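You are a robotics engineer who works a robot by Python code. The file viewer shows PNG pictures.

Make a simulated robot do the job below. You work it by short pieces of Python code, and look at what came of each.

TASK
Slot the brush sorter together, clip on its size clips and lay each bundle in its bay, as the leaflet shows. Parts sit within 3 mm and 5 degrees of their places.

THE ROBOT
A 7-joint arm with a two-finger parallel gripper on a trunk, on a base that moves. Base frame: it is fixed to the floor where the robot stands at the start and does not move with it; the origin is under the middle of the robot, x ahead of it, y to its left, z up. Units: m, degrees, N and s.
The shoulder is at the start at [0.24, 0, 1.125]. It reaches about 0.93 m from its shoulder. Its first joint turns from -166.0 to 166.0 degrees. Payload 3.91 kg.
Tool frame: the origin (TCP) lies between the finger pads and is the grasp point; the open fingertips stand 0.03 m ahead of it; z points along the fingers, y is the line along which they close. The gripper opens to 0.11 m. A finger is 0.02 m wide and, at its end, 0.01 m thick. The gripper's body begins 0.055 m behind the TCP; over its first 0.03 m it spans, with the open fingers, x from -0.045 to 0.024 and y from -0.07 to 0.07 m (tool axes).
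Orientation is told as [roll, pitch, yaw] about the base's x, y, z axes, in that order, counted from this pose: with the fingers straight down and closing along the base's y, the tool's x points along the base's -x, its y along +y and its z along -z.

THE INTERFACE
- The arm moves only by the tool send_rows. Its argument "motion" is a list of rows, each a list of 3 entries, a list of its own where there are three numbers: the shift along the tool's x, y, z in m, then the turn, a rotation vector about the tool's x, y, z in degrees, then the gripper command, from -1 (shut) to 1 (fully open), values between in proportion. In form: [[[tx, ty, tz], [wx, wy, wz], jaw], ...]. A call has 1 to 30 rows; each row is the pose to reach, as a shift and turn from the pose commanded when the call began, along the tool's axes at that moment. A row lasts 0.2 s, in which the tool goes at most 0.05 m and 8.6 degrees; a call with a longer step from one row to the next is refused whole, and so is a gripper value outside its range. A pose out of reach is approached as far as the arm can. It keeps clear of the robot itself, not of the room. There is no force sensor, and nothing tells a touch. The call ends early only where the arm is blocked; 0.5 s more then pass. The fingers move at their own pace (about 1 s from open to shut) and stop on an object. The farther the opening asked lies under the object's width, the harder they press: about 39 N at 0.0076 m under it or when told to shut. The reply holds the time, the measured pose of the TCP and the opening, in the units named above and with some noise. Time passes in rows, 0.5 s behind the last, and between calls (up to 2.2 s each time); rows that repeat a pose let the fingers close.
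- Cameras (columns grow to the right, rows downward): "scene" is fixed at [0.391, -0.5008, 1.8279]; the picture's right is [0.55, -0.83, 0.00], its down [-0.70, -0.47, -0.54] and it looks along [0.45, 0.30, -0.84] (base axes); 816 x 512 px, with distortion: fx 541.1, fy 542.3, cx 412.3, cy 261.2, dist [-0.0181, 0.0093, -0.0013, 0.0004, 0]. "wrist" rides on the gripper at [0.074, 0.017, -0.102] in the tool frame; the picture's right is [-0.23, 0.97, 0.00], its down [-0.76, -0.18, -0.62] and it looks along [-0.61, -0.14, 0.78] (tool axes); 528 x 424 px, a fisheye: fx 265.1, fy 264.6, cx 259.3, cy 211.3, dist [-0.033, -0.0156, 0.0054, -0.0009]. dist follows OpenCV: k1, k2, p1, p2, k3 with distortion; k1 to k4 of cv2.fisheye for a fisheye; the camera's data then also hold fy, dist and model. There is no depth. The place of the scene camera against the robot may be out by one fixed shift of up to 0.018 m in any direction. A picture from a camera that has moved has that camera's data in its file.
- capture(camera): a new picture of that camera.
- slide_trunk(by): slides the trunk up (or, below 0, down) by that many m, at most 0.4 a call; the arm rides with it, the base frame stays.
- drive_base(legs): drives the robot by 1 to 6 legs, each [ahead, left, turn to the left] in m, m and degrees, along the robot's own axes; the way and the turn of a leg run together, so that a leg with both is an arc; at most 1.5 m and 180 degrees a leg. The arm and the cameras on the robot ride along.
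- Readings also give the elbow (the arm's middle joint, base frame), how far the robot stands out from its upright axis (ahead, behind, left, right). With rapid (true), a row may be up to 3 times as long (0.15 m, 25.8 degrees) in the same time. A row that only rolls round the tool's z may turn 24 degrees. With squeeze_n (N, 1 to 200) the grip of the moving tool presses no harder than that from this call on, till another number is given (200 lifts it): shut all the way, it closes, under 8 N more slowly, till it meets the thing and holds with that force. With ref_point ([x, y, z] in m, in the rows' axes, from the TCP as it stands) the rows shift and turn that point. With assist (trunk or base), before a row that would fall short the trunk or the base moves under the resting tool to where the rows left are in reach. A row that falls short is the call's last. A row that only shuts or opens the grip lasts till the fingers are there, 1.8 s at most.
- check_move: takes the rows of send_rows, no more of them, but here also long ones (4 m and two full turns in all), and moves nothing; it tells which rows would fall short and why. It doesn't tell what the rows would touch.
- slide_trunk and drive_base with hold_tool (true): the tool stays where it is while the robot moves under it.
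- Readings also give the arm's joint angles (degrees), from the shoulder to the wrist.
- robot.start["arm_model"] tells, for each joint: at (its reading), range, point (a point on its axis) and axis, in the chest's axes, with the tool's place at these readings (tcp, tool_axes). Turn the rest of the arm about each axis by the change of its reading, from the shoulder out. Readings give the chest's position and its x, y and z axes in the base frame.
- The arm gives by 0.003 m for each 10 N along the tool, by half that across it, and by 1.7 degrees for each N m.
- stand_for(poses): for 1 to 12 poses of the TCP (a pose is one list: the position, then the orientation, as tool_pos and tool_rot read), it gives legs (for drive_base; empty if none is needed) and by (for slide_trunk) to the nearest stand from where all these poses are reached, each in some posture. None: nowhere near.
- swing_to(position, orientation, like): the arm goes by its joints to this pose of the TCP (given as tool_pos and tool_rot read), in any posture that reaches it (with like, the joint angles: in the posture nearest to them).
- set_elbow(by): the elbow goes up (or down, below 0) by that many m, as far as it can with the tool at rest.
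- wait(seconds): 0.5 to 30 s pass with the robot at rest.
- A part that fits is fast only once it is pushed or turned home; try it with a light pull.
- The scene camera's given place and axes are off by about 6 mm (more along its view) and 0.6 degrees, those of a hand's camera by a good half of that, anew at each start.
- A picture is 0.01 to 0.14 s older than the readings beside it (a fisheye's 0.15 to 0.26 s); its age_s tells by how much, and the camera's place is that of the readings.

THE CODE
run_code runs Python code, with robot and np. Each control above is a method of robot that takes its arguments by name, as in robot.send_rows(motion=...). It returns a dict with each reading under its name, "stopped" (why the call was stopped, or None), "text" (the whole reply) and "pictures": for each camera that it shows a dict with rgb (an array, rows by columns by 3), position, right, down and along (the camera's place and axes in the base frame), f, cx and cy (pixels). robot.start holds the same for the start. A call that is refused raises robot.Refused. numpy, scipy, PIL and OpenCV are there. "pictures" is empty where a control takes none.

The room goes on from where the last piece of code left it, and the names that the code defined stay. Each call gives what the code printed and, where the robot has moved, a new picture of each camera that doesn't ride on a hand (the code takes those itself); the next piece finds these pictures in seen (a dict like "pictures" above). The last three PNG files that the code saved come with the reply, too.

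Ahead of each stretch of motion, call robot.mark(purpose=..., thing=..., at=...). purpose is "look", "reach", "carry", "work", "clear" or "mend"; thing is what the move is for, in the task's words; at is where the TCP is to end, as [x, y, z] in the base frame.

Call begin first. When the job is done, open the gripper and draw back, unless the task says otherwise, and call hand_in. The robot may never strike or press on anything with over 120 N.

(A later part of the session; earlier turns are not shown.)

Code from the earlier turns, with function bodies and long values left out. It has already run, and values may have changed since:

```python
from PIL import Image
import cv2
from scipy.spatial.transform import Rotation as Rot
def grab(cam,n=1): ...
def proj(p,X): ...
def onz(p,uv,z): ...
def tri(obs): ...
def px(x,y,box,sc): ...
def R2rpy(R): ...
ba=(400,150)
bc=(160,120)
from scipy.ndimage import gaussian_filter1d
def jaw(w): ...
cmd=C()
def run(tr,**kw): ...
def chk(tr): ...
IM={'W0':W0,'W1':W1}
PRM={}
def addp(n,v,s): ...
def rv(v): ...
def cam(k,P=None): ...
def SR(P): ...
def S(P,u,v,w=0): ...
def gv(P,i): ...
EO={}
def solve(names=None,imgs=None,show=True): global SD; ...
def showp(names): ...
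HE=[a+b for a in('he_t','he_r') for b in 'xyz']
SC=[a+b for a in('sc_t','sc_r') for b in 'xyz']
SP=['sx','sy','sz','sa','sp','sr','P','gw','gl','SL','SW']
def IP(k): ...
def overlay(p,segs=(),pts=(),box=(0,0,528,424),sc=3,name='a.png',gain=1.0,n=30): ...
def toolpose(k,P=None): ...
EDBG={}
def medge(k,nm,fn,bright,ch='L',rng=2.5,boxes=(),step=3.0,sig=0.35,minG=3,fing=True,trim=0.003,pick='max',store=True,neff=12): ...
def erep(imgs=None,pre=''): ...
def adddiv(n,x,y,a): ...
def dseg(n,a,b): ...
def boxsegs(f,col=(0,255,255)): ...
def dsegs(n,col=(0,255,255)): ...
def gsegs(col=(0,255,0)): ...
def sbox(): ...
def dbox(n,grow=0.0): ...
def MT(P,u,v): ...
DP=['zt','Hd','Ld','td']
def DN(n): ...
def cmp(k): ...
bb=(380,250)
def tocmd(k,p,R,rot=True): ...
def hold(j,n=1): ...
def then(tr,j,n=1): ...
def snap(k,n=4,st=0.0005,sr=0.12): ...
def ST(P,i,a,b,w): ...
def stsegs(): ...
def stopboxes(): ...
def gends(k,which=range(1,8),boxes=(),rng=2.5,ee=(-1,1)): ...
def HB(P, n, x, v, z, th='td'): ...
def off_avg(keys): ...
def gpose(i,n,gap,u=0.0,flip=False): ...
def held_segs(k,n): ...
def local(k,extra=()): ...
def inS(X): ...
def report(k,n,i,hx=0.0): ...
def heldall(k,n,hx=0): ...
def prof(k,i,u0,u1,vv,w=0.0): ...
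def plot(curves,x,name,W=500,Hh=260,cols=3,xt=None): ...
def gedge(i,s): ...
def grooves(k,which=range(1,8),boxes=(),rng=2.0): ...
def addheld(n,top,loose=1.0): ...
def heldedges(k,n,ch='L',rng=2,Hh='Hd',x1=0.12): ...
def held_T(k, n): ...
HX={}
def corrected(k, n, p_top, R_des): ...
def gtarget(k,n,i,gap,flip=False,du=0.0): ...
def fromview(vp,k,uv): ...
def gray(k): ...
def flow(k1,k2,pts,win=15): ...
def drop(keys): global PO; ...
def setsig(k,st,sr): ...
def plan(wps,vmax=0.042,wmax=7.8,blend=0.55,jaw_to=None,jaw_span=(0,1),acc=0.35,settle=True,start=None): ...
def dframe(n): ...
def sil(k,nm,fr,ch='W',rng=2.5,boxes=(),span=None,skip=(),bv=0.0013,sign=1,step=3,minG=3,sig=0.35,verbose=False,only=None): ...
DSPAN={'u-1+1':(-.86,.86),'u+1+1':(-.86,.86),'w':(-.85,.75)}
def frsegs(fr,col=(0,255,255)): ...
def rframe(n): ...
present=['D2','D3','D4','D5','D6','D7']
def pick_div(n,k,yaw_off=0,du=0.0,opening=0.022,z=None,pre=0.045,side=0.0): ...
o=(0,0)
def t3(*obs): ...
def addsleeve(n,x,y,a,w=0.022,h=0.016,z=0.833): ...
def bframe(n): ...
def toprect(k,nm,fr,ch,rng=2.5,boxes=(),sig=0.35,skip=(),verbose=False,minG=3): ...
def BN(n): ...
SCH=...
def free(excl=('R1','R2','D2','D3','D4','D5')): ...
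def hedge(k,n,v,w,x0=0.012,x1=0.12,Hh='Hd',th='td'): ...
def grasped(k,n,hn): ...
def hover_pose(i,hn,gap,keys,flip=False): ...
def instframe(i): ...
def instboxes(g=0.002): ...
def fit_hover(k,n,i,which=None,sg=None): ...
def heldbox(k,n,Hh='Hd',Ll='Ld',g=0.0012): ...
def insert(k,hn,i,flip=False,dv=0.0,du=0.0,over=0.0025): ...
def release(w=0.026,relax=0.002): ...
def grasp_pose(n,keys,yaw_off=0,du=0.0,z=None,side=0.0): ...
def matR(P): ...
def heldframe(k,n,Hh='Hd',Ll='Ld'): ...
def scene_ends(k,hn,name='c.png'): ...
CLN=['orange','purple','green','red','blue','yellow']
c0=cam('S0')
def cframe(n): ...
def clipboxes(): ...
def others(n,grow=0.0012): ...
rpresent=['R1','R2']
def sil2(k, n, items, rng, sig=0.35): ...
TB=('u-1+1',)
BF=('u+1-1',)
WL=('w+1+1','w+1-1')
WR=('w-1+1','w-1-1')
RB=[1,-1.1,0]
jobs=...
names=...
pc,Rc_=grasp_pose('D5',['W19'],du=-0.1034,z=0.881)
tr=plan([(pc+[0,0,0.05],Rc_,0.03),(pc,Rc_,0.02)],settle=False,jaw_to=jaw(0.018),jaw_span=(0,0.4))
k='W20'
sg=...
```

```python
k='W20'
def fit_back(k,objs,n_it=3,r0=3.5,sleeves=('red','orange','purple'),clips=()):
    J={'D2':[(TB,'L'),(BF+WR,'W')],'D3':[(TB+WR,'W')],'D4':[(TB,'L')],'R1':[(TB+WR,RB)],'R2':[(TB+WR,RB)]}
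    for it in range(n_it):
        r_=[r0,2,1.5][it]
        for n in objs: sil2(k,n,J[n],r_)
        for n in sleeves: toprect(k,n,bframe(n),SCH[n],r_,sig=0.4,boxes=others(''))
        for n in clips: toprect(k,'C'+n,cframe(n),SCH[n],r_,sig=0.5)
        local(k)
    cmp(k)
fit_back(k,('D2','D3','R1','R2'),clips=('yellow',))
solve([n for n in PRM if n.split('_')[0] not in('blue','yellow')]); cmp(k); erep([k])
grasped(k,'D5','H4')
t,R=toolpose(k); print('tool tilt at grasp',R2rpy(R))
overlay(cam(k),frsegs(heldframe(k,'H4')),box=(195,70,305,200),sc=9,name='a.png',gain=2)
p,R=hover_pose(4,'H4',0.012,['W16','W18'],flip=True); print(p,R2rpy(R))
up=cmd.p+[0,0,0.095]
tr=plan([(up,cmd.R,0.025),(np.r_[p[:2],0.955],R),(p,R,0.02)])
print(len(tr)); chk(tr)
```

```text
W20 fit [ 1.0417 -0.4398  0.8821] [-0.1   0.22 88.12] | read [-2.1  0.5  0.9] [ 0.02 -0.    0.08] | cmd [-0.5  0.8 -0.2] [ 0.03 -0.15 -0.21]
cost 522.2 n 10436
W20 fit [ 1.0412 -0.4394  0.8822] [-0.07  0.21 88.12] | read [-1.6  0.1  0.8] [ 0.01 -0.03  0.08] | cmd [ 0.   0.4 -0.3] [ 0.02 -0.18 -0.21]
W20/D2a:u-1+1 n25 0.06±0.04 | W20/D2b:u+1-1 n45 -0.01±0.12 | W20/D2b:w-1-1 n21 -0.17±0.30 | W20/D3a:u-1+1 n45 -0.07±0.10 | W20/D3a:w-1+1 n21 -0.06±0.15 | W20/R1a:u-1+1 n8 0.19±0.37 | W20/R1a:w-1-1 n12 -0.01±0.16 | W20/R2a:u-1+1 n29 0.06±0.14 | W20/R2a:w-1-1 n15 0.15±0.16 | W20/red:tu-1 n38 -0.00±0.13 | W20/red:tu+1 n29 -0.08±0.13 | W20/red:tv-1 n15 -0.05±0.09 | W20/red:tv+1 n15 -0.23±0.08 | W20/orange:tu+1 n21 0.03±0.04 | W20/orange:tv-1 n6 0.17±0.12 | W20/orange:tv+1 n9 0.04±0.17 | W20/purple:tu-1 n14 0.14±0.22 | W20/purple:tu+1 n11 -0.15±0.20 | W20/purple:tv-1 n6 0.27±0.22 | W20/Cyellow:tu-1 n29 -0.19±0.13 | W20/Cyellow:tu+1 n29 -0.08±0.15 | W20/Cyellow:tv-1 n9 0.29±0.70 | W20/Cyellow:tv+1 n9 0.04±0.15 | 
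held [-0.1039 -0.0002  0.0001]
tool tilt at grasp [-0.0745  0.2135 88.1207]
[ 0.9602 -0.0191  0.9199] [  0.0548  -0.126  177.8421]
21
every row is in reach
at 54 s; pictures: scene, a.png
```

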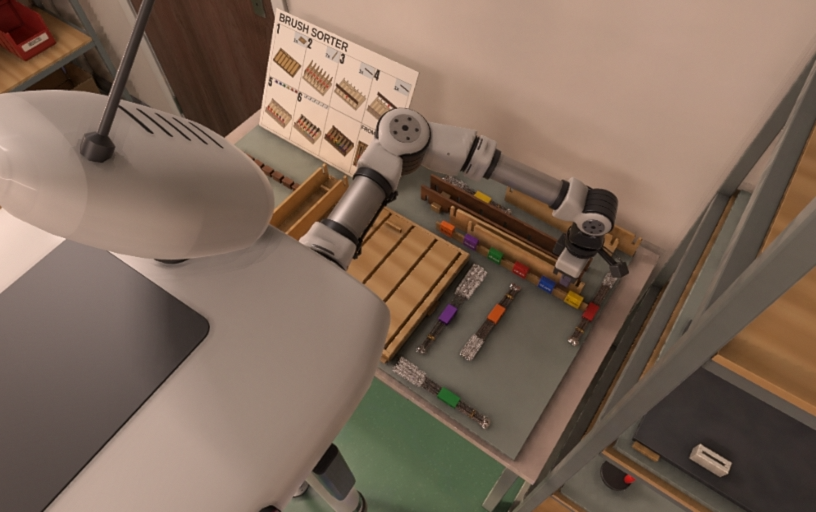

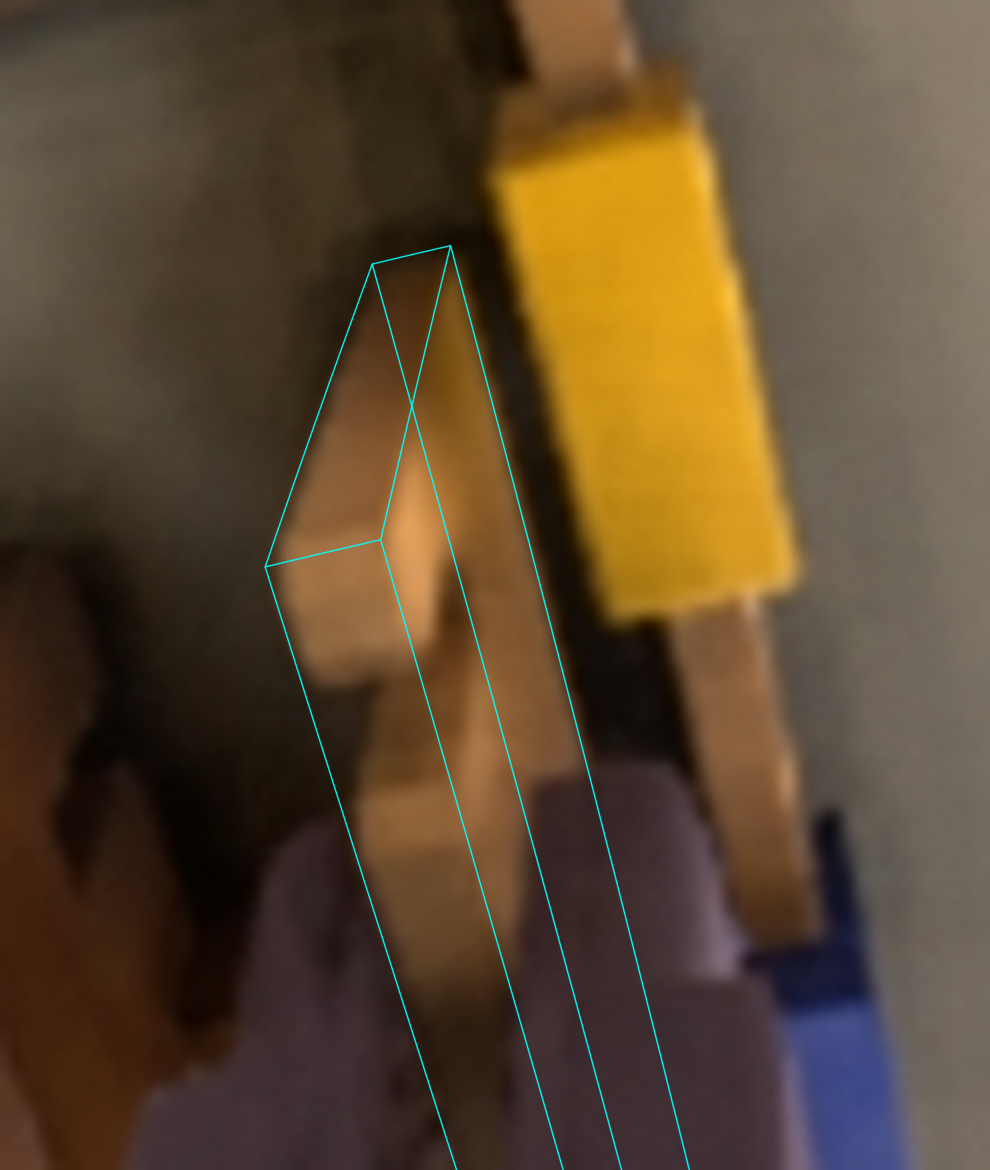

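```python
robot.mark(purpose='carry',thing='divider',at=[float(a) for a in p])
run(tr); k='W21'; snap(k)
overlay(cam(k),frsegs(heldframe(k,'H4'))+gsegs()+stsegs(),name='a.png',gain=1.3)
overlay(cam(k),frsegs(heldframe(k,'H4')),box=(195,70,305,200),sc=9,name='b.png',gain=1.3)
IM['S_'+k]=grab('scene',5)
overlay(cam('S_'+k),frsegs(heldframe(k,'H4')),box=(310,170,420,290),sc=10,name='c.png',gain=1.2)
```

```text
t 58.2 stop None pos [0.9598, -0.0176, 0.9196] rot [0.0, -0.1, 177.6] w 0.005 q [-77.6, 106.2, 98.8, 121.2, 80.2, 74.3, -38.2] base [0.3238, -0.1486, 0.3] chest z 1.1209
   rows 21 err mm [-0.4  1.5 -0.3] deg [-0.05  0.03 -0.24]
at 58 s; pictures: scene, a.png, b.png, c.png
```

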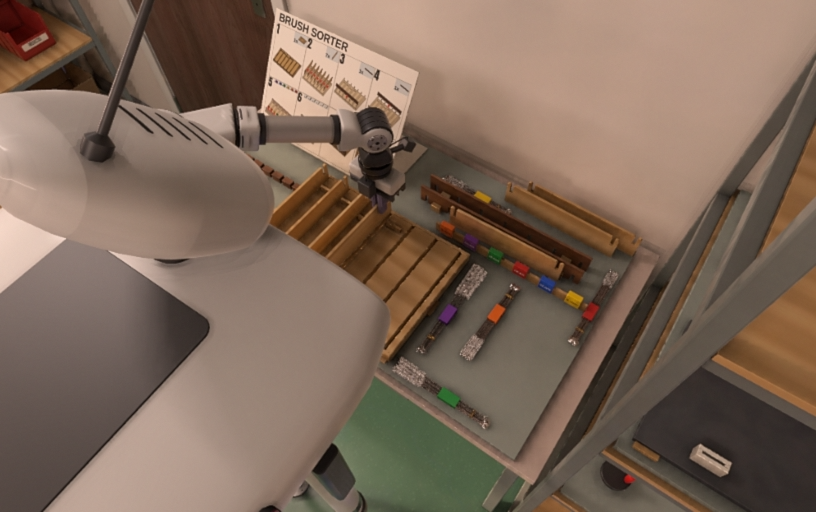

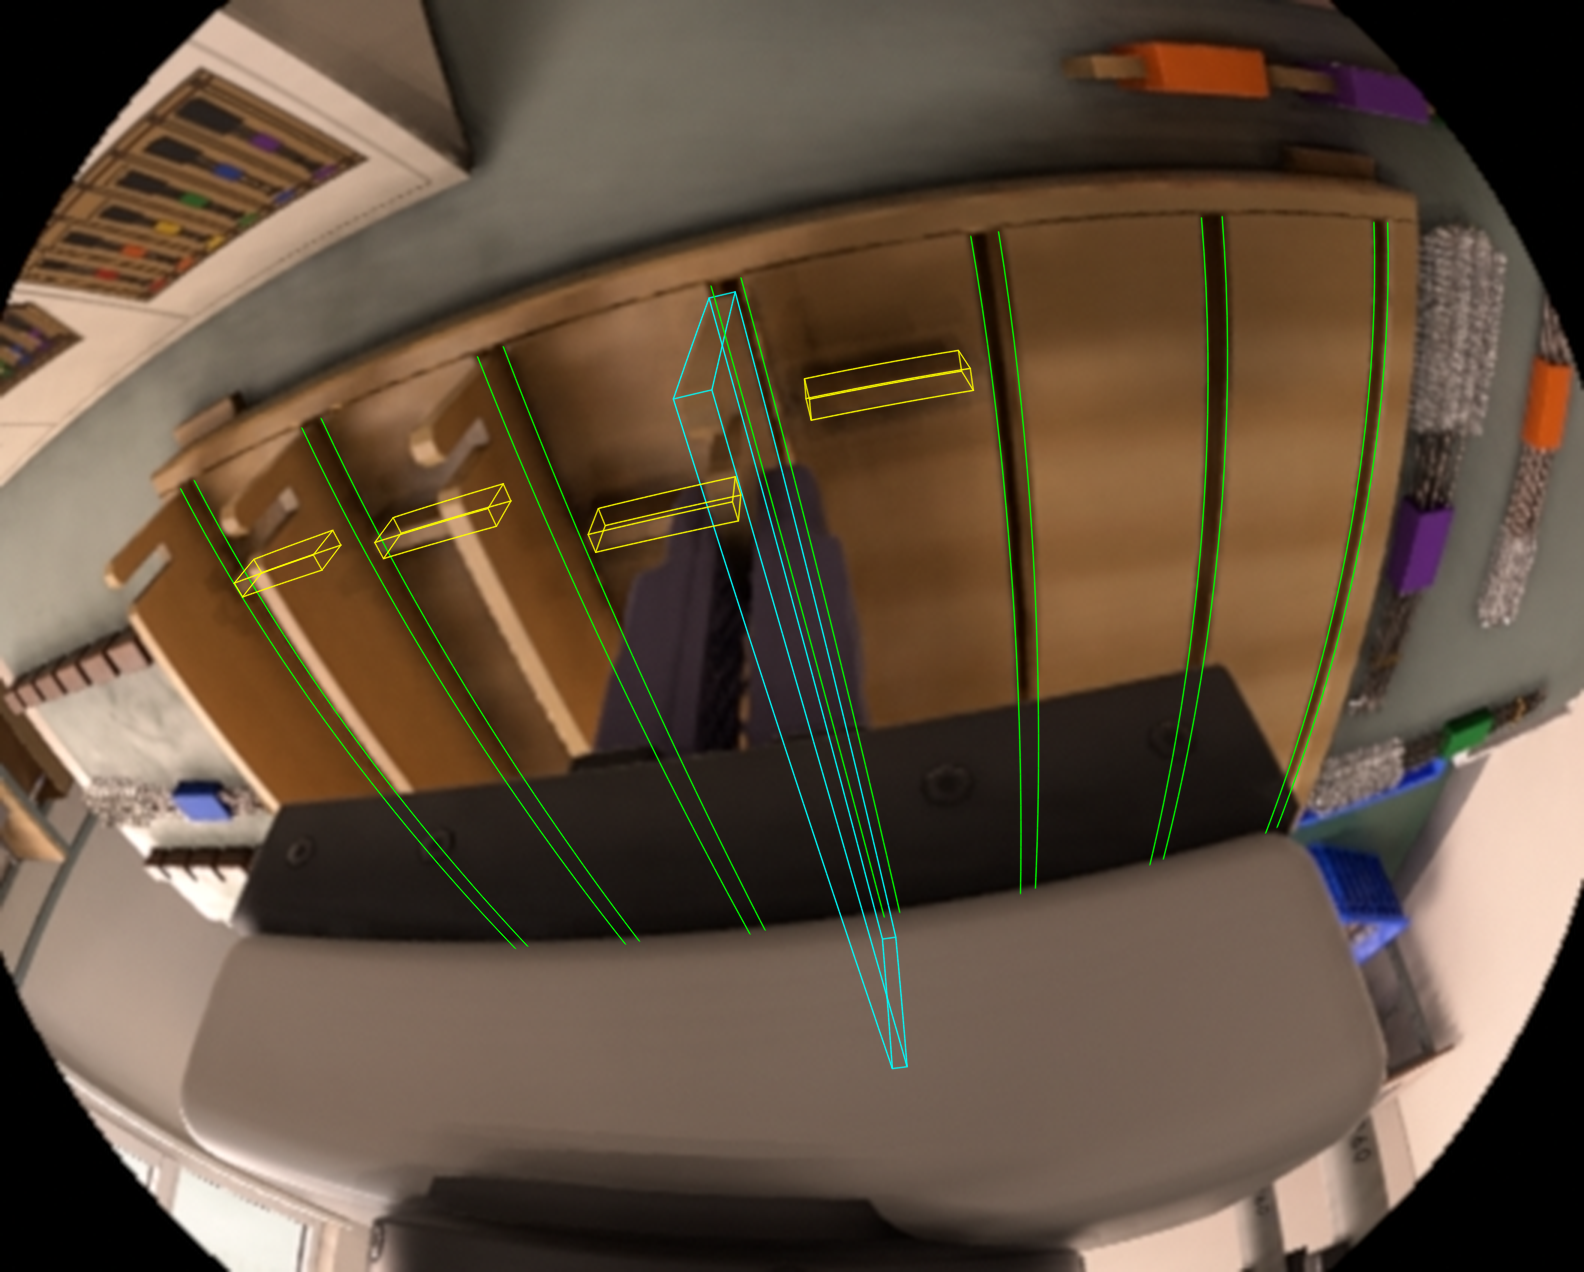

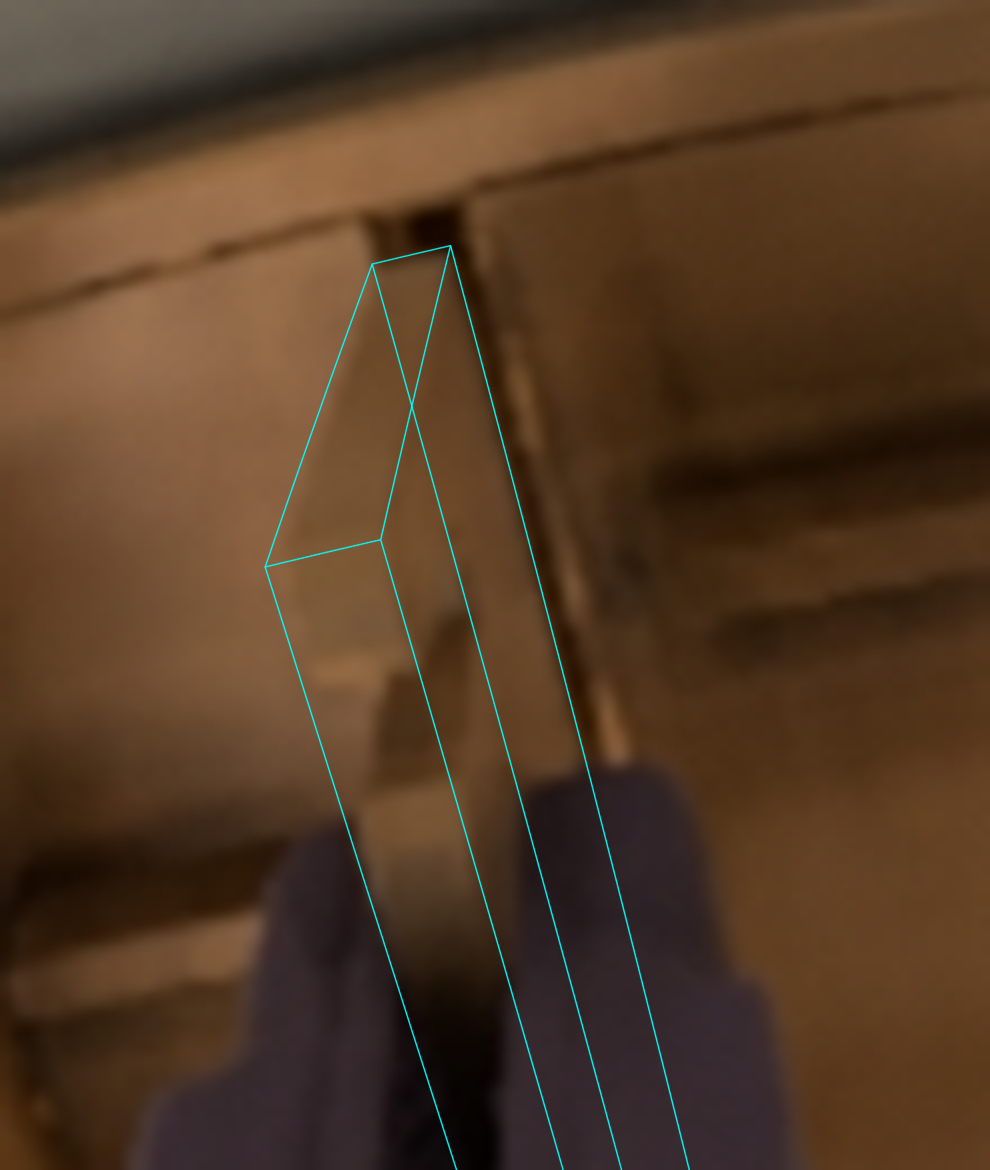

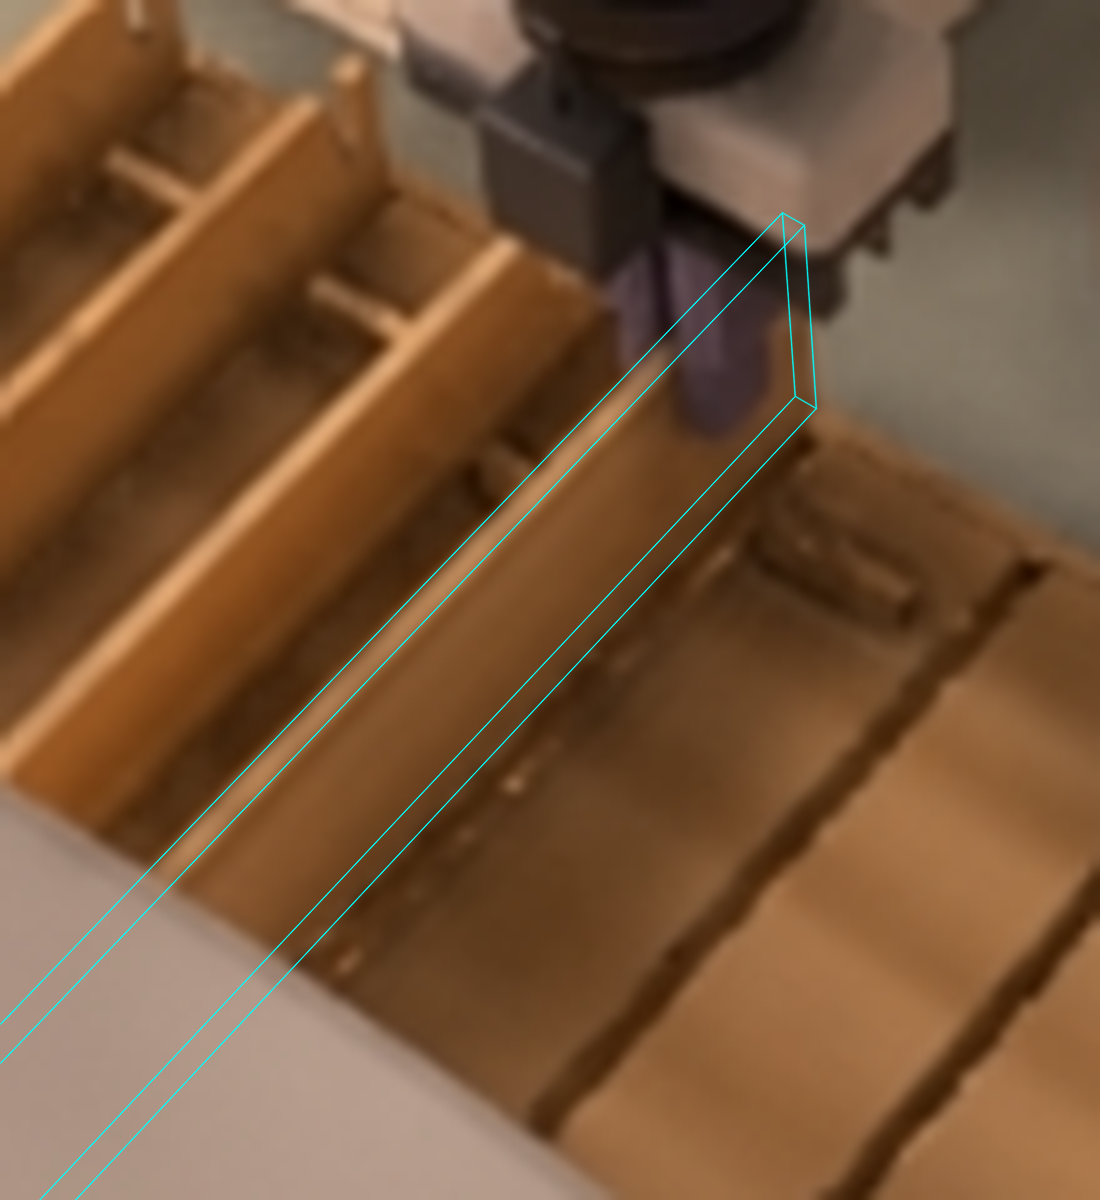

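```python
k='W21'; hb=[heldbox(k,'H4')]+instboxes()
for it in range(3):
    r_=[3,2,1.5][it]
    grooves(k,(5,6,7),hb,rng=r_); gends(k,(4,5,6,7),hb,rng=r_)
    for n in('purple','orange','green'): toprect(k,n,bframe(n),SCH[n],r_,sig=0.5)
    for n in('orange','purple'): toprect(k,'C'+n,cframe(n),SCH[n],r_+1,sig=0.6)
    t,R=toolpose(k)
    a=medge(k,'Hbf',hedge(k,'H4',1,0,x0=0.0,x1=0.036),R@[0,-1,0],'L',1.5,step=2)
    local(k,['H4_hy','Corange_x','Corange_y','Cpurple_x','Cpurple_y'])
solve([n for n in PRM if n.split('_')[0] not in('blue','yellow')])
showp(HE); showp(SP); cmp(k); erep([k]); showp(['H4_hy','H4_h_a','H4_h_l']); report(k,'H4',4,HX['H4'])
def scene_top(ks,fr,u0,u1,boxes=()):
    c_,R_,h_=fr(PRM)
    if R_[:,0]@SR(PRM)[:,0]<0: R_=R_@np.diag([-1,-1,1])
    c=cam(ks); out=[]
    for ua in np.linspace(u0,u1,4)[:-1]:
        ub=ua+(u1-u0)/3; res=[]
        for v in(1,-1):
            fn=lambda P:(c_+R_@[ua,v*h_[1],h_[2]-0.0007],c_+R_@[ub,v*h_[1],h_[2]-0.0007])
            r_=medge(ks,'x',fn,-v*R_[:,1],'L',1.3,step=2,store=False,trim=0.0005); res.append(np.nan if r_ is None else -v*r_[1])
        a=proj(c,[c_,c_+R_[:,0]*0.001,c_+R_[:,1]*0.001]); tg=a[1]-a[0]; tg/=np.linalg.norm(tg); s_=abs(tg[0]*(a[2]-a[0])[1]-tg[1]*(a[2]-a[0])[0])
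        out.append(round(float(np.mean(res)/s_),2))
    return out
print('held',scene_top('S_W21',heldframe(k,'H4'),-0.07,0.08))
for i in(1,2,3): print(i,scene_top('S_W21',instframe(i),-0.03,0.10))
```

```text
cost 600.1 n 10922
he_tx=4.20(0.13)  he_ty=4.24(0.39)  he_tz=-10.67(0.46)  he_rx=0.12(0.05)  he_ry=0.11(0.04)  he_rz=-0.34(0.04)  
sx=856.36(0.25)  sy=-15.24(0.19)  sz=842.25(0.58)  sa=-1.95(0.04)  sp=0.08(0.04)  sr=-0.01(0.03)  P=63.93(0.05)  gw=6.13(0.05)  gl=281.43(0.31)  SL=298.00(20.00)  SW=420.00(20.00)  
W21 fit [ 0.9598 -0.0171  0.9202] [  0.12  -0.09 177.68] | read [-0.  -0.5 -0.6] [ 0.12  0.01 -0.08] | cmd [ 0.4 -2.  -0.2] [0.07 0.03 0.16]
W21/g5-1 n47 1.11±0.87 | W21/g5+1 n49 -0.13±0.39 | W21/g6-1 n43 -0.34±0.39 | W21/g6+1 n47 -0.14±0.14 | W21/g7-1 n51 -0.11±0.08 | W21/g7+1 n50 0.15±0.11 | W21/e4+1 n6 -0.15±0.23 | W21/e5+1 n6 0.14±0.46 | W21/e6+1 n5 1.06±0.05 | W21/e7+1 n2 0.61±0.43 | W21/purple:tu-1 n16 -0.32±0.58 | W21/purple:tu+1 n16 0.17±0.41 | W21/purple:tv-1 n6 -0.06±0.22 | W21/purple:tv+1 n6 -1.04±0.47 | W21/orange:tu-1 n11 0.35±0.25 | W21/orange:tv+1 n4 0.18±0.12 | W21/green:tu-1 n9 -0.08±0.25 | W21/green:tu+1 n9 -0.20±0.67 | W21/green:tv-1 n5 -0.22±0.17 | W21/green:tv+1 n5 0.07±0.29 | W21/Corange:tu-1 n20 0.04±0.06 | W21/Corange:tu+1 n20 -0.10±0.12 | W21/Corange:tv-1 n6 0.02±0.09 | W21/Corange:tv+1 n6 0.05±0.22 | W21/Cpurple:tu+1 n6 0.06±0.06 | W21/Cpurple:tv+1 n6 -0.05±0.16 | W21/Hbf n20 0.00±0.06 | 
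H4_hy=0.03(0.14)  H4_h_a=0.00(0.08)  H4_h_l=0.01(0.13)  
bottom end [-140.82    3.03   12.89]
bottom end [139.72   1.23  12.84]
top mid [-0.54  2.27 78.02]
held [-0.69, -0.97, -1.3]
1 [-0.74, -0.69, -0.81]
2 [-0.41, -0.5, -0.62]
3 [-0.39, -0.44, -0.46]
at 58 s; pictures: none, as the robot has not moved
```

```python
def showedges(k,box,sc,name,pre='',gain=1.5,segs=()):
    overlay(cam(k),list(segs),box=box,sc=sc,name=name,gain=gain); im=np.array(Image.open(name))
    for (kk,nm),m in EDBG.items():
        if kk==k and nm.startswith(pre) and (kk,nm) in EO:
            for uv in m: cv2.circle(im,tuple(int(a) for a in np.round(((uv+0.5-box[:2])*sc-0.5)*16)),24,(255,0,0),-1,cv2.LINE_AA,4)
    Image.fromarray(im).save(name)
showedges('W21',(300,55,490,280),6,'a.png',segs=gsegs())
def scene_top(ks,fr,u0,u1,n=6):
    c_,R_,h_=fr(PRM)
    if R_[:,0]@SR(PRM)[:,0]<0: R_=R_@np.diag([-1,-1,1])
    c=cam(ks); out=[]
    a=proj(c,[c_,c_+R_[:,0]*0.001,c_+R_[:,1]*0.001]); tg=a[1]-a[0]; tg/=np.linalg.norm(tg); s_=abs(tg[0]*(a[2]-a[0])[1]-tg[1]*(a[2]-a[0])[0])
    for v in(1,-1):
        res=[]
        for ua in np.linspace(u0,u1,n+1)[:-1]:
            ub=ua+(u1-u0)/n
            fn=lambda P:(c_+R_@[ua,v*h_[1],h_[2]-0.0007],c_+R_@[ub,v*h_[1],h_[2]-0.0007])
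            r_=medge(ks,'x',fn,-v*R_[:,1],'L',1.3,step=1.5,store=False,trim=0.0005); res.append(np.nan if r_ is None else -v*r_[1]/s_)
        out.append(np.round(res,2))
    return out
print('held',scene_top('S_W21',heldframe(k,'H4'),-0.08,0.08,8))
for i in(2,3): print(i,scene_top('S_W21',instframe(i),-0.05,0.09,7))
```

```text
held [array([-0.63, -0.65, -0.63, -0.82, -1.04, -1.23, -1.62, -1.3 ]), array([-0.77, -0.68, -0.68, -0.85, -0.97, -1.01, -1.23, -1.28])]
2 [array([-0.21, -0.29, -0.5 , -0.5 , -0.53, -0.48, -0.77]), array([-0.42, -0.45, -0.4 , -0.45, -0.5 , -0.5 , -0.45])]
3 [array([-0.43, -0.25, -0.48, -0.43, -0.51, -0.58, -0.36]), array([-0.41, -0.46, -0.38, -0.33, -0.41, -0.43, -0.43])]
at 58 s; pictures: a.png
```

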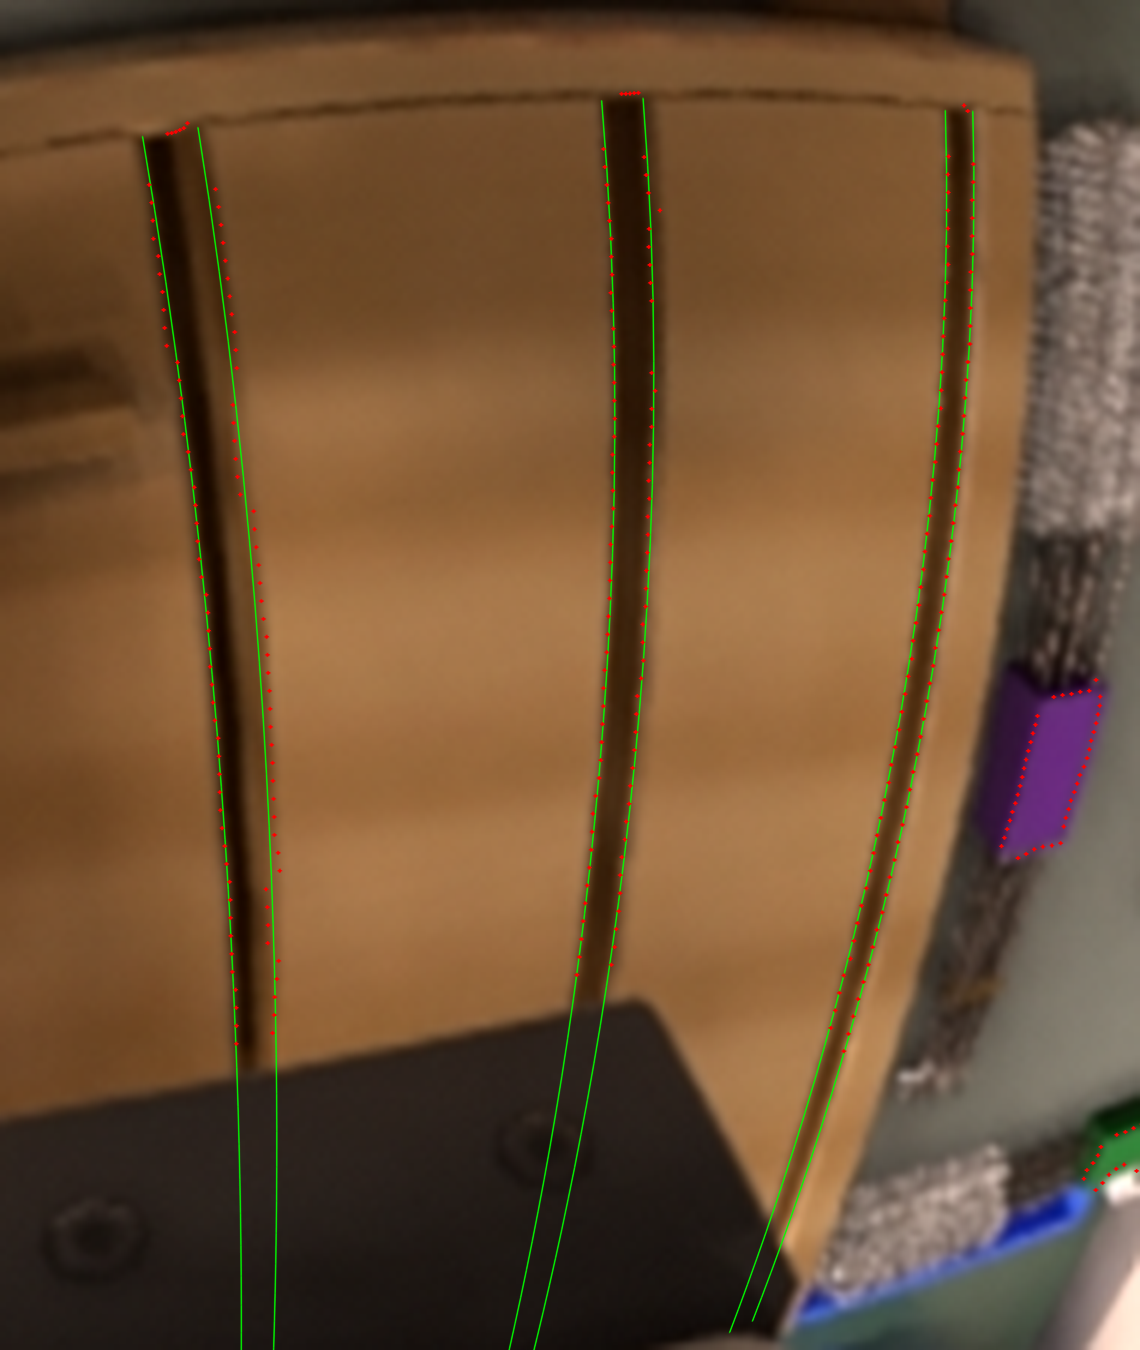

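```python
def mridge(k,nm,fn,rng=2.5,boxes=(),step=4,sig=0.3,minG=1.0):
    # dark thin line: reuse medge on a profile that is the running integral of -d2
    global gaussian_filter1d
    g0=gaussian_filter1d
    gaussian_filter1d=lambda p,s,axis,order,mode:g0(p,7,axis=axis,order=2,mode=mode)*10
    try: return medge(k,nm,fn,np.cross([0,0,1],np.subtract(*fn(PRM))),'L',rng,boxes,step=step,sig=sig,minG=minG)
    finally: gaussian_filter1d=g0
addp('gs',0.1407,0.001)
def seam(k,boxes=(),rng=2.5,ee=(-1,1)):
    out=[]
    for e in ee:
        gb_=[(S(PRM,e*PRM['gs'],gv(PRM,i),0),SR(PRM),np.array([0.006,0.008,0.004])) for i in range(1,8)]
        out.append(mridge(k,'seam%+d'%e,(lambda e:lambda P:(S(P,e*P['gs'],-0.205,-0.001),S(P,e*P['gs'],0.205,-0.001)))(e),rng,list(boxes)+gb_))
    return out
k='W21'; EO.pop((k,'g5-1'),None)
for kk in [e for e in EO if e[0]==k and e[1][0]=='e']: EO.pop(kk)
for it in range(2):
    print(seam(k,hb),seam('W1'),seam('W2'),seam('W3'),seam('W4'),seam('W5'),seam('W16'),seam('W18'))
    print('own',medge(k,'own',lambda P:(S(P,0.09,gv(P,4)-P['gw']/2,-P['gb']),S(P,0.138,gv(P,4)-P['gw']/2,-P['gb'])),SR(PRM)@[0,-1,0],'L',1.8,step=2,store=False))
    solve([n for n in PRM if n.split('_')[0] not in('blue','yellow')])
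showp(HE); showp(SP+['gs']); cmp(k); erep([k]); erep(pre='seam'); report(k,'H4',4,HX['H4'])
print('held',scene_top('S_W21',heldframe(k,'H4'),-0.08,0.08,8))
for i in(2,3): print(i,scene_top('S_W21',instframe(i),-0.05,0.09,7))
showedges(k,(200,70,300,170),11,'a.png',segs=gsegs()+frsegs(heldframe(k,'H4')),gain=2)
```

```text
[None, (75, 0.41, 0.33)] [(50, -0.3, 0.2), (20, 0.71, 0.56)] [None, (52, 1.75, 0.62)] [(8, -1.22, 0.09), (26, 0.98, 0.21)] [None, (45, -0.33, 0.19)] [(13, -0.64, 0.15), (4, 0.51, 0.33)] [(14, -0.85, 0.1), None] [(15, -0.52, 0.13), None]
own (24, -1.59, 0.09)
cost 634.8 n 11179
[None, (75, 0.03, 0.17)] [(49, 0.16, 0.2), (19, 0.08, 0.57)] [None, (51, 0.64, 0.64)] [(7, -0.21, 0.08), (26, 0.03, 0.21)] [None, (45, -0.08, 0.19)] [(13, 0.07, 0.15), (3, -0.14, 0.21)] [(14, 0.01, 0.08), None] [(13, -0.01, 0.07), None]
own (24, -0.98, 0.09)
cost 633.7 n 11172
he_tx=4.11(0.12)  he_ty=3.94(0.39)  he_tz=-10.76(0.45)  he_rx=0.11(0.05)  he_ry=0.12(0.04)  he_rz=-0.33(0.04)  
sx=856.21(0.24)  sy=-15.15(0.19)  sz=842.32(0.58)  sa=-1.93(0.04)  sp=0.06(0.04)  sr=0.03(0.03)  P=63.92(0.05)  gw=6.08(0.05)  gl=281.53(0.30)  SL=298.00(20.00)  SW=420.00(20.00)  gs=141.69(0.13)  
W21 fit [ 0.96   -0.0173  0.9198] [  0.14  -0.11 177.6 ] | read [-0.2 -0.3 -0.2] [ 0.14 -0.01  0.  ] | cmd [ 0.2 -1.8  0.1] [0.08 0.02 0.25]
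W21/g5+1 n49 0.09±0.34 | W21/g6-1 n43 -0.19±0.39 | W21/g6+1 n47 -0.08±0.14 | W21/g7-1 n51 -0.07±0.09 | W21/g7+1 n50 0.17±0.12 | W21/purple:tu-1 n16 -0.27±0.58 | W21/purple:tu+1 n16 0.23±0.41 | W21/purple:tv-1 n6 0.11±0.22 | W21/purple:tv+1 n6 -0.83±0.46 | W21/orange:tu-1 n11 0.28±0.25 | W21/orange:tv+1 n4 0.09±0.12 | W21/green:tu-1 n9 -0.03±0.24 | W21/green:tu+1 n9 -0.16±0.67 | W21/green:tv-1 n5 -0.22±0.17 | W21/green:tv+1 n5 0.08±0.29 | W21/Corange:tu-1 n20 0.06±0.06 | W21/Corange:tu+1 n20 -0.09±0.13 | W21/Corange:tv-1 n6 0.03±0.09 | W21/Corange:tv+1 n6 0.02±0.22 | W21/Cpurple:tu+1 n6 0.08±0.06 | W21/Cpurple:tv+1 n6 -0.08±0.15 | W21/Hbf n20 0.00±0.06 | W21/seam+1 n75 0.03±0.17 | 
W21/seam+1 n75 0.03±0.17 | W1/seam-1 n49 0.16±0.21 | W1/seam+1 n19 0.08±0.57 | W2/seam+1 n51 0.64±0.64 | W3/seam-1 n7 -0.27±0.09 | W3/seam+1 n26 0.02±0.20 | W4/seam+1 n45 -0.08±0.19 | W5/seam-1 n13 0.09±0.17 | W5/seam+1 n3 -0.04±0.20 | W16/seam-1 n14 0.02±0.09 | W18/seam-1 n13 0.00±0.08 | 
bottom end [-140.51    3.14   12.43]
bottom end [140.09   0.8   12.21]
top mid [-0.16  2.17 77.62]
held [array([-0.39, -0.29, -0.31, -0.51, -0.65, -0.82, -1.19, -0.87]), array([-0.51, -0.41, -0.41, -0.53, -0.63, -0.65, -0.85, -0.87])]
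2 [array([-0.21, -0.32, -0.53, -0.55, -0.61, -0.58, -0.87]), array([-0.48, -0.5 , -0.48, -0.55, -0.61, -0.63, -0.61])]
3 [array([-0.41, -0.25, -0.51, -0.48, -0.58, -0.69, -0.46]), array([-0.43, -0.51, -0.46, -0.43, -0.51, -0.56, -0.58])]
at 58 s; pictures: a.png
```

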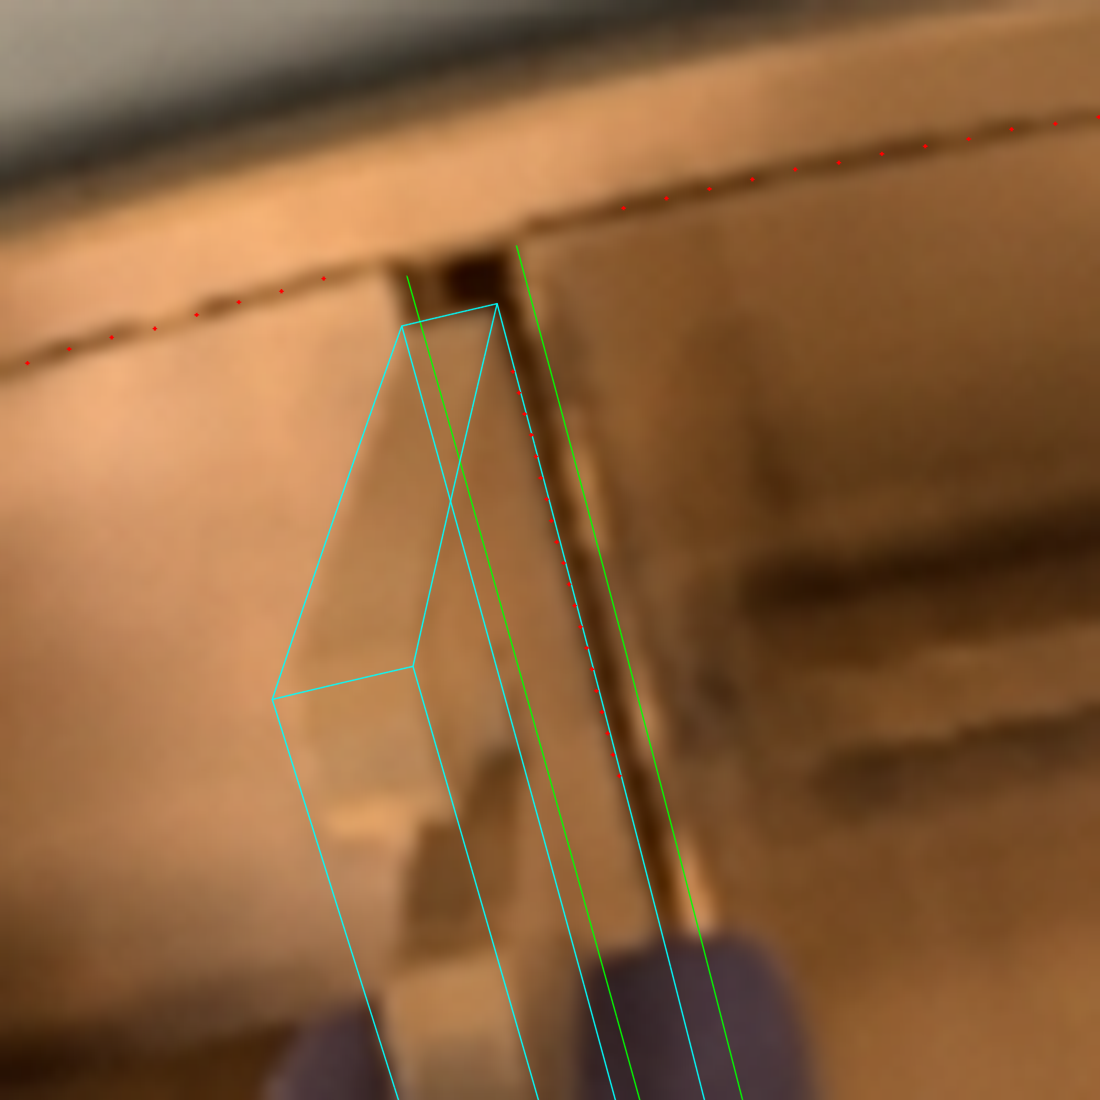

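```python
def own_flip(k,i): return medge(k,'own',lambda P:(S(P,0.09,gv(P,i)-P['gw']/2,-P['gb']),S(P,0.138,gv(P,i)-P['gw']/2,-P['gb'])),SR(PRM)@[0,-1,0],'L',1.8,step=2,sig=0.25)
own_flip(k,4); local(k,['H4_hy']); cmp(k); report(k,'H4',4,HX['H4'])
p,R=gtarget(k,'H4',4,0.002,flip=True); print((p-cmd.p)*1000,Rot.from_matrix(R@cmd.R.T).as_rotvec(degrees=True))
robot.mark(purpose='carry',thing='divider',at=[float(a) for a in p])
run(plan([(p,R,0.008)])); k='W22'; snap(k)
hb=[heldbox(k,'H4')]+instboxes()
for it in range(3):
    r_=[3,2,1.5][it]
    grooves(k,(5,6,7),hb,rng=r_); EO.pop((k,'g5-1'),None); seam(k,hb,r_)
    for n in('purple','orange','green'): toprect(k,n,bframe(n),SCH[n],r_,sig=0.6)
    toprect(k,'Corange',cframe('orange'),SCH['orange'],r_,sig=0.6)
    t,R=toolpose(k); a=medge(k,'Hbf',hedge(k,'H4',1,0,x0=0.0,x1=0.036),R@[0,-1,0],'L',1.5,step=2)
    local(k,['H4_hy'])
cmp(k); erep([k]); report(k,'H4',4,HX['H4'])
IM['S_'+k]=grab('scene',6)
print('held',scene_top('S_'+k,heldframe(k,'H4'),-0.08,0.08,8))
for i in(2,3): print(i,scene_top('S_'+k,instframe(i),-0.05,0.09,7))
showedges(k,(200,70,300,170),11,'a.png',segs=gsegs()+frsegs(heldframe(k,'H4')),gain=2)
```

```text
W21 fit [ 0.9598 -0.0177  0.9187] [  0.28  -0.11 177.6 ] | read [-0.   0.1  0.9] [ 0.28 -0.02  0.  ] | cmd [ 0.4 -1.5  1.3] [0.23 0.01 0.24]
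bottom end [-140.7     2.64   11.27]
bottom end [139.9    0.31  11.05]
top mid [-0.35  1.84 76.46]
[ 0.3062 -0.9858 -9.0816] [ 0.3227 -0.0558  0.4759]
t 59.3 stop None pos [0.9592, -0.0203, 0.9107] rot [-0.2, -0.1, 177.9] w 0.005 q [-76.9, 105.8, 100.1, 121.2, 81.5, 73.7, -39.5] base [0.3238, -0.1486, 0.3] chest z 1.1209
   rows 5 err mm [-1.3 -0.2 -0.2] deg [ 0.07 -0.02 -0.42]
W22 fit [ 0.9605 -0.0186  0.9102] [ -0.22  -0.11 178.09] | read [-1.3 -1.7  0.5] [-0.02 -0.01 -0.19] | cmd [ 0.1 -1.5  0.7] [ 0.05 -0.03  0.22]
W22/g5+1 n46 0.15±0.41 | W22/g6-1 n44 -0.24±0.09 | W22/g6+1 n45 -0.04±0.16 | W22/g7-1 n54 -0.04±0.10 | W22/g7+1 n50 0.15±0.08 | W22/seam+1 n76 -0.00±0.14 | W22/purple:tu-1 n16 -0.46±0.72 | W22/purple:tu+1 n17 0.15±0.42 | W22/purple:tv-1 n6 0.37±0.14 | W22/purple:tv+1 n6 -0.78±0.10 | W22/orange:tu-1 n7 0.32±0.18 | W22/orange:tv+1 n4 0.01±0.12 | W22/green:tu-1 n9 0.00±0.29 | W22/green:tu+1 n9 -0.55±0.60 | W22/green:tv-1 n5 -0.02±0.36 | W22/green:tv+1 n5 0.21±0.15 | W22/Corange:tu-1 n20 0.12±0.08 | W22/Corange:tu+1 n20 -0.03±0.08 | W22/Corange:tv-1 n6 -0.16±0.04 | W22/Corange:tv+1 n7 -0.07±0.13 | W22/Hbf n20 0.01±0.14 | 
bottom end [-140.02    0.21    2.8 ]
bottom end [140.59   0.3    2.56]
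top mid [ 0.34  0.05 67.98]
held [array([-0.63, -0.58, -0.63, -0.94, -0.89, -0.99, -1.11, -1.28]), array([-0.53, -0.6 , -0.63, -0.73, -0.82, -0.89, -0.99, -1.02])]
2 [array([-0.21, -0.32, -0.5 , -0.55, -0.61, -0.61, -0.87]), array([-0.5 , -0.48, -0.48, -0.53, -0.61, -0.63, -0.55])]
3 [array([-0.43, -0.25, -0.56, -0.51, -0.58, -0.69, -0.46]), array([-0.41, -0.53, -0.46, -0.46, -0.56, -0.56, -0.58])]
at 59 s; pictures: scene, a.png
```

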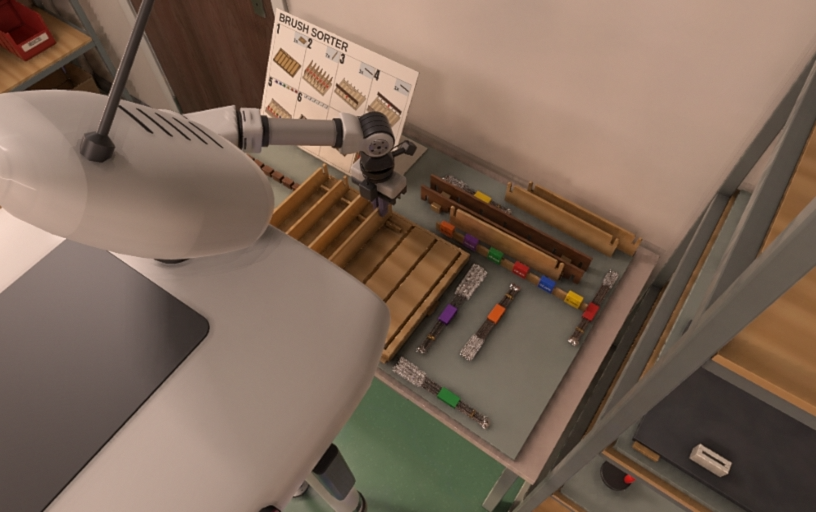

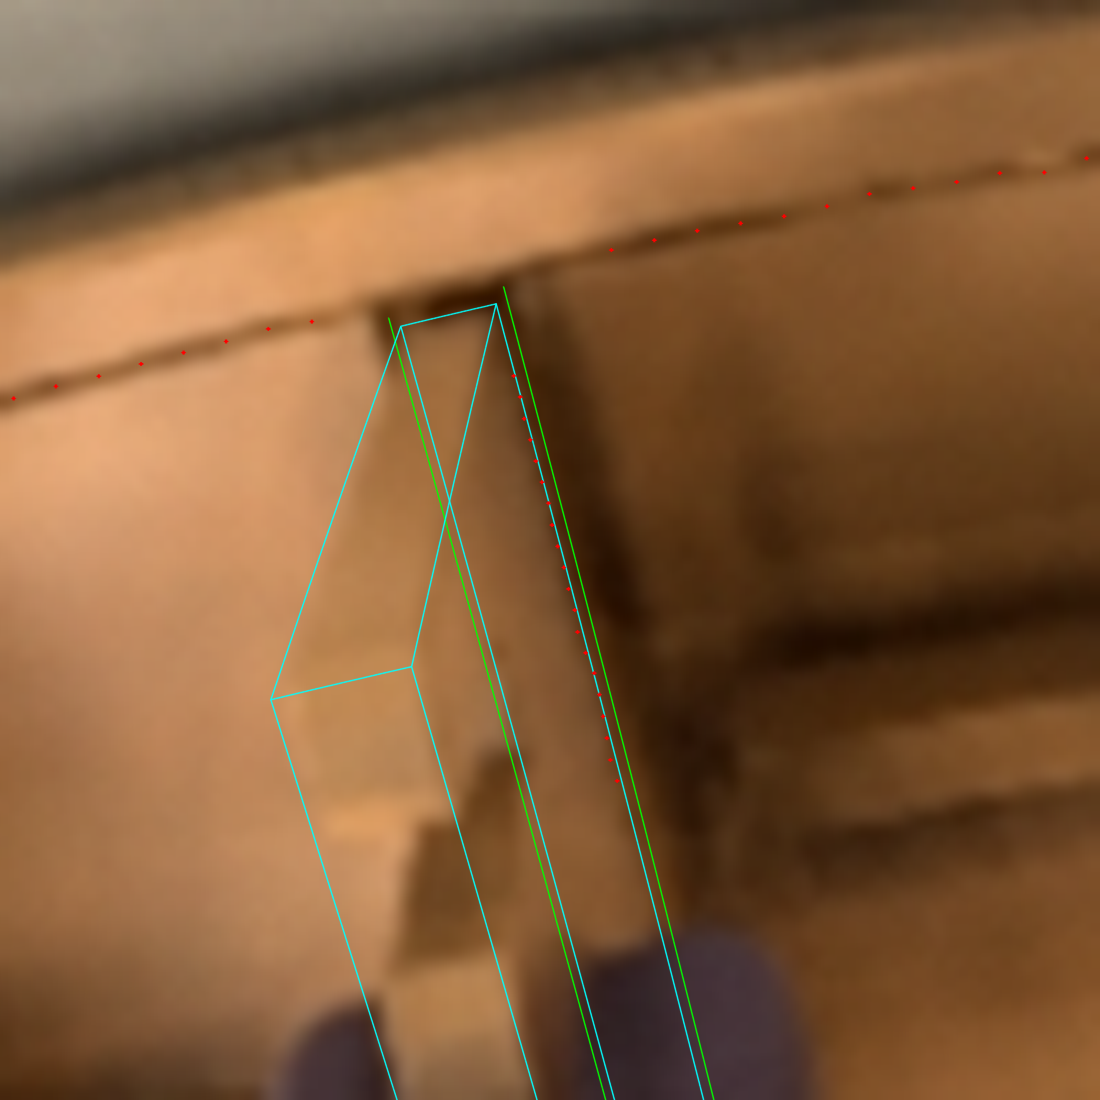

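```python
d=insert('W22','H4',4,flip=True,dv=0.00045,du=0.0001,over=0.002)
IM['S_a']=grab('scene',6)
print('g4',scene_top('S_a',instframe(4),-0.07,0.07,7))
for i in(2,3): print(i,scene_top('S_a',instframe(i),-0.05,0.09,7))
overlay(cam('S_a'),frsegs(instframe(4)),box=(310,170,420,290),sc=8,name='c.png',gain=1.2)
```

```text
correction mm [-0.23  0.37 -2.59] deg [-0.18 -0.04 -0.02]
t 61.2 stop None pos [0.9603, -0.0198, 0.8939] rot [-0.4, 0.2, 178.0] w 0.005 q [-76.4, 104.7, 102.1, 121.3, 83.7, 72.4, -40.2] base [0.3238, -0.1486, 0.3] chest z 1.1209
   rows 7 err mm [ 0.  -0.1  0.9] deg [-0.31  0.23 -0.3 ]
depth mm 14.2
g4 [array([-0.73, -0.95, -0.95, -1.1 , -1.1 , -1.15, -1.15]), array([-0.61, -0.93, -0.85, -0.98, -0.93, -1.03, -1.  ])]
2 [array([-0.21, -0.32, -0.53, -0.55, -0.58, -0.58, -0.9 ]), array([-0.48, -0.48, -0.48, -0.53, -0.61, -0.63, -0.55])]
3 [array([-0.43, -0.25, -0.51, -0.51, -0.61, -0.69, -0.48]), array([-0.43, -0.53, -0.48, -0.43, -0.56, -0.58, -0.61])]
at 61 s; pictures: scene, c.png
```

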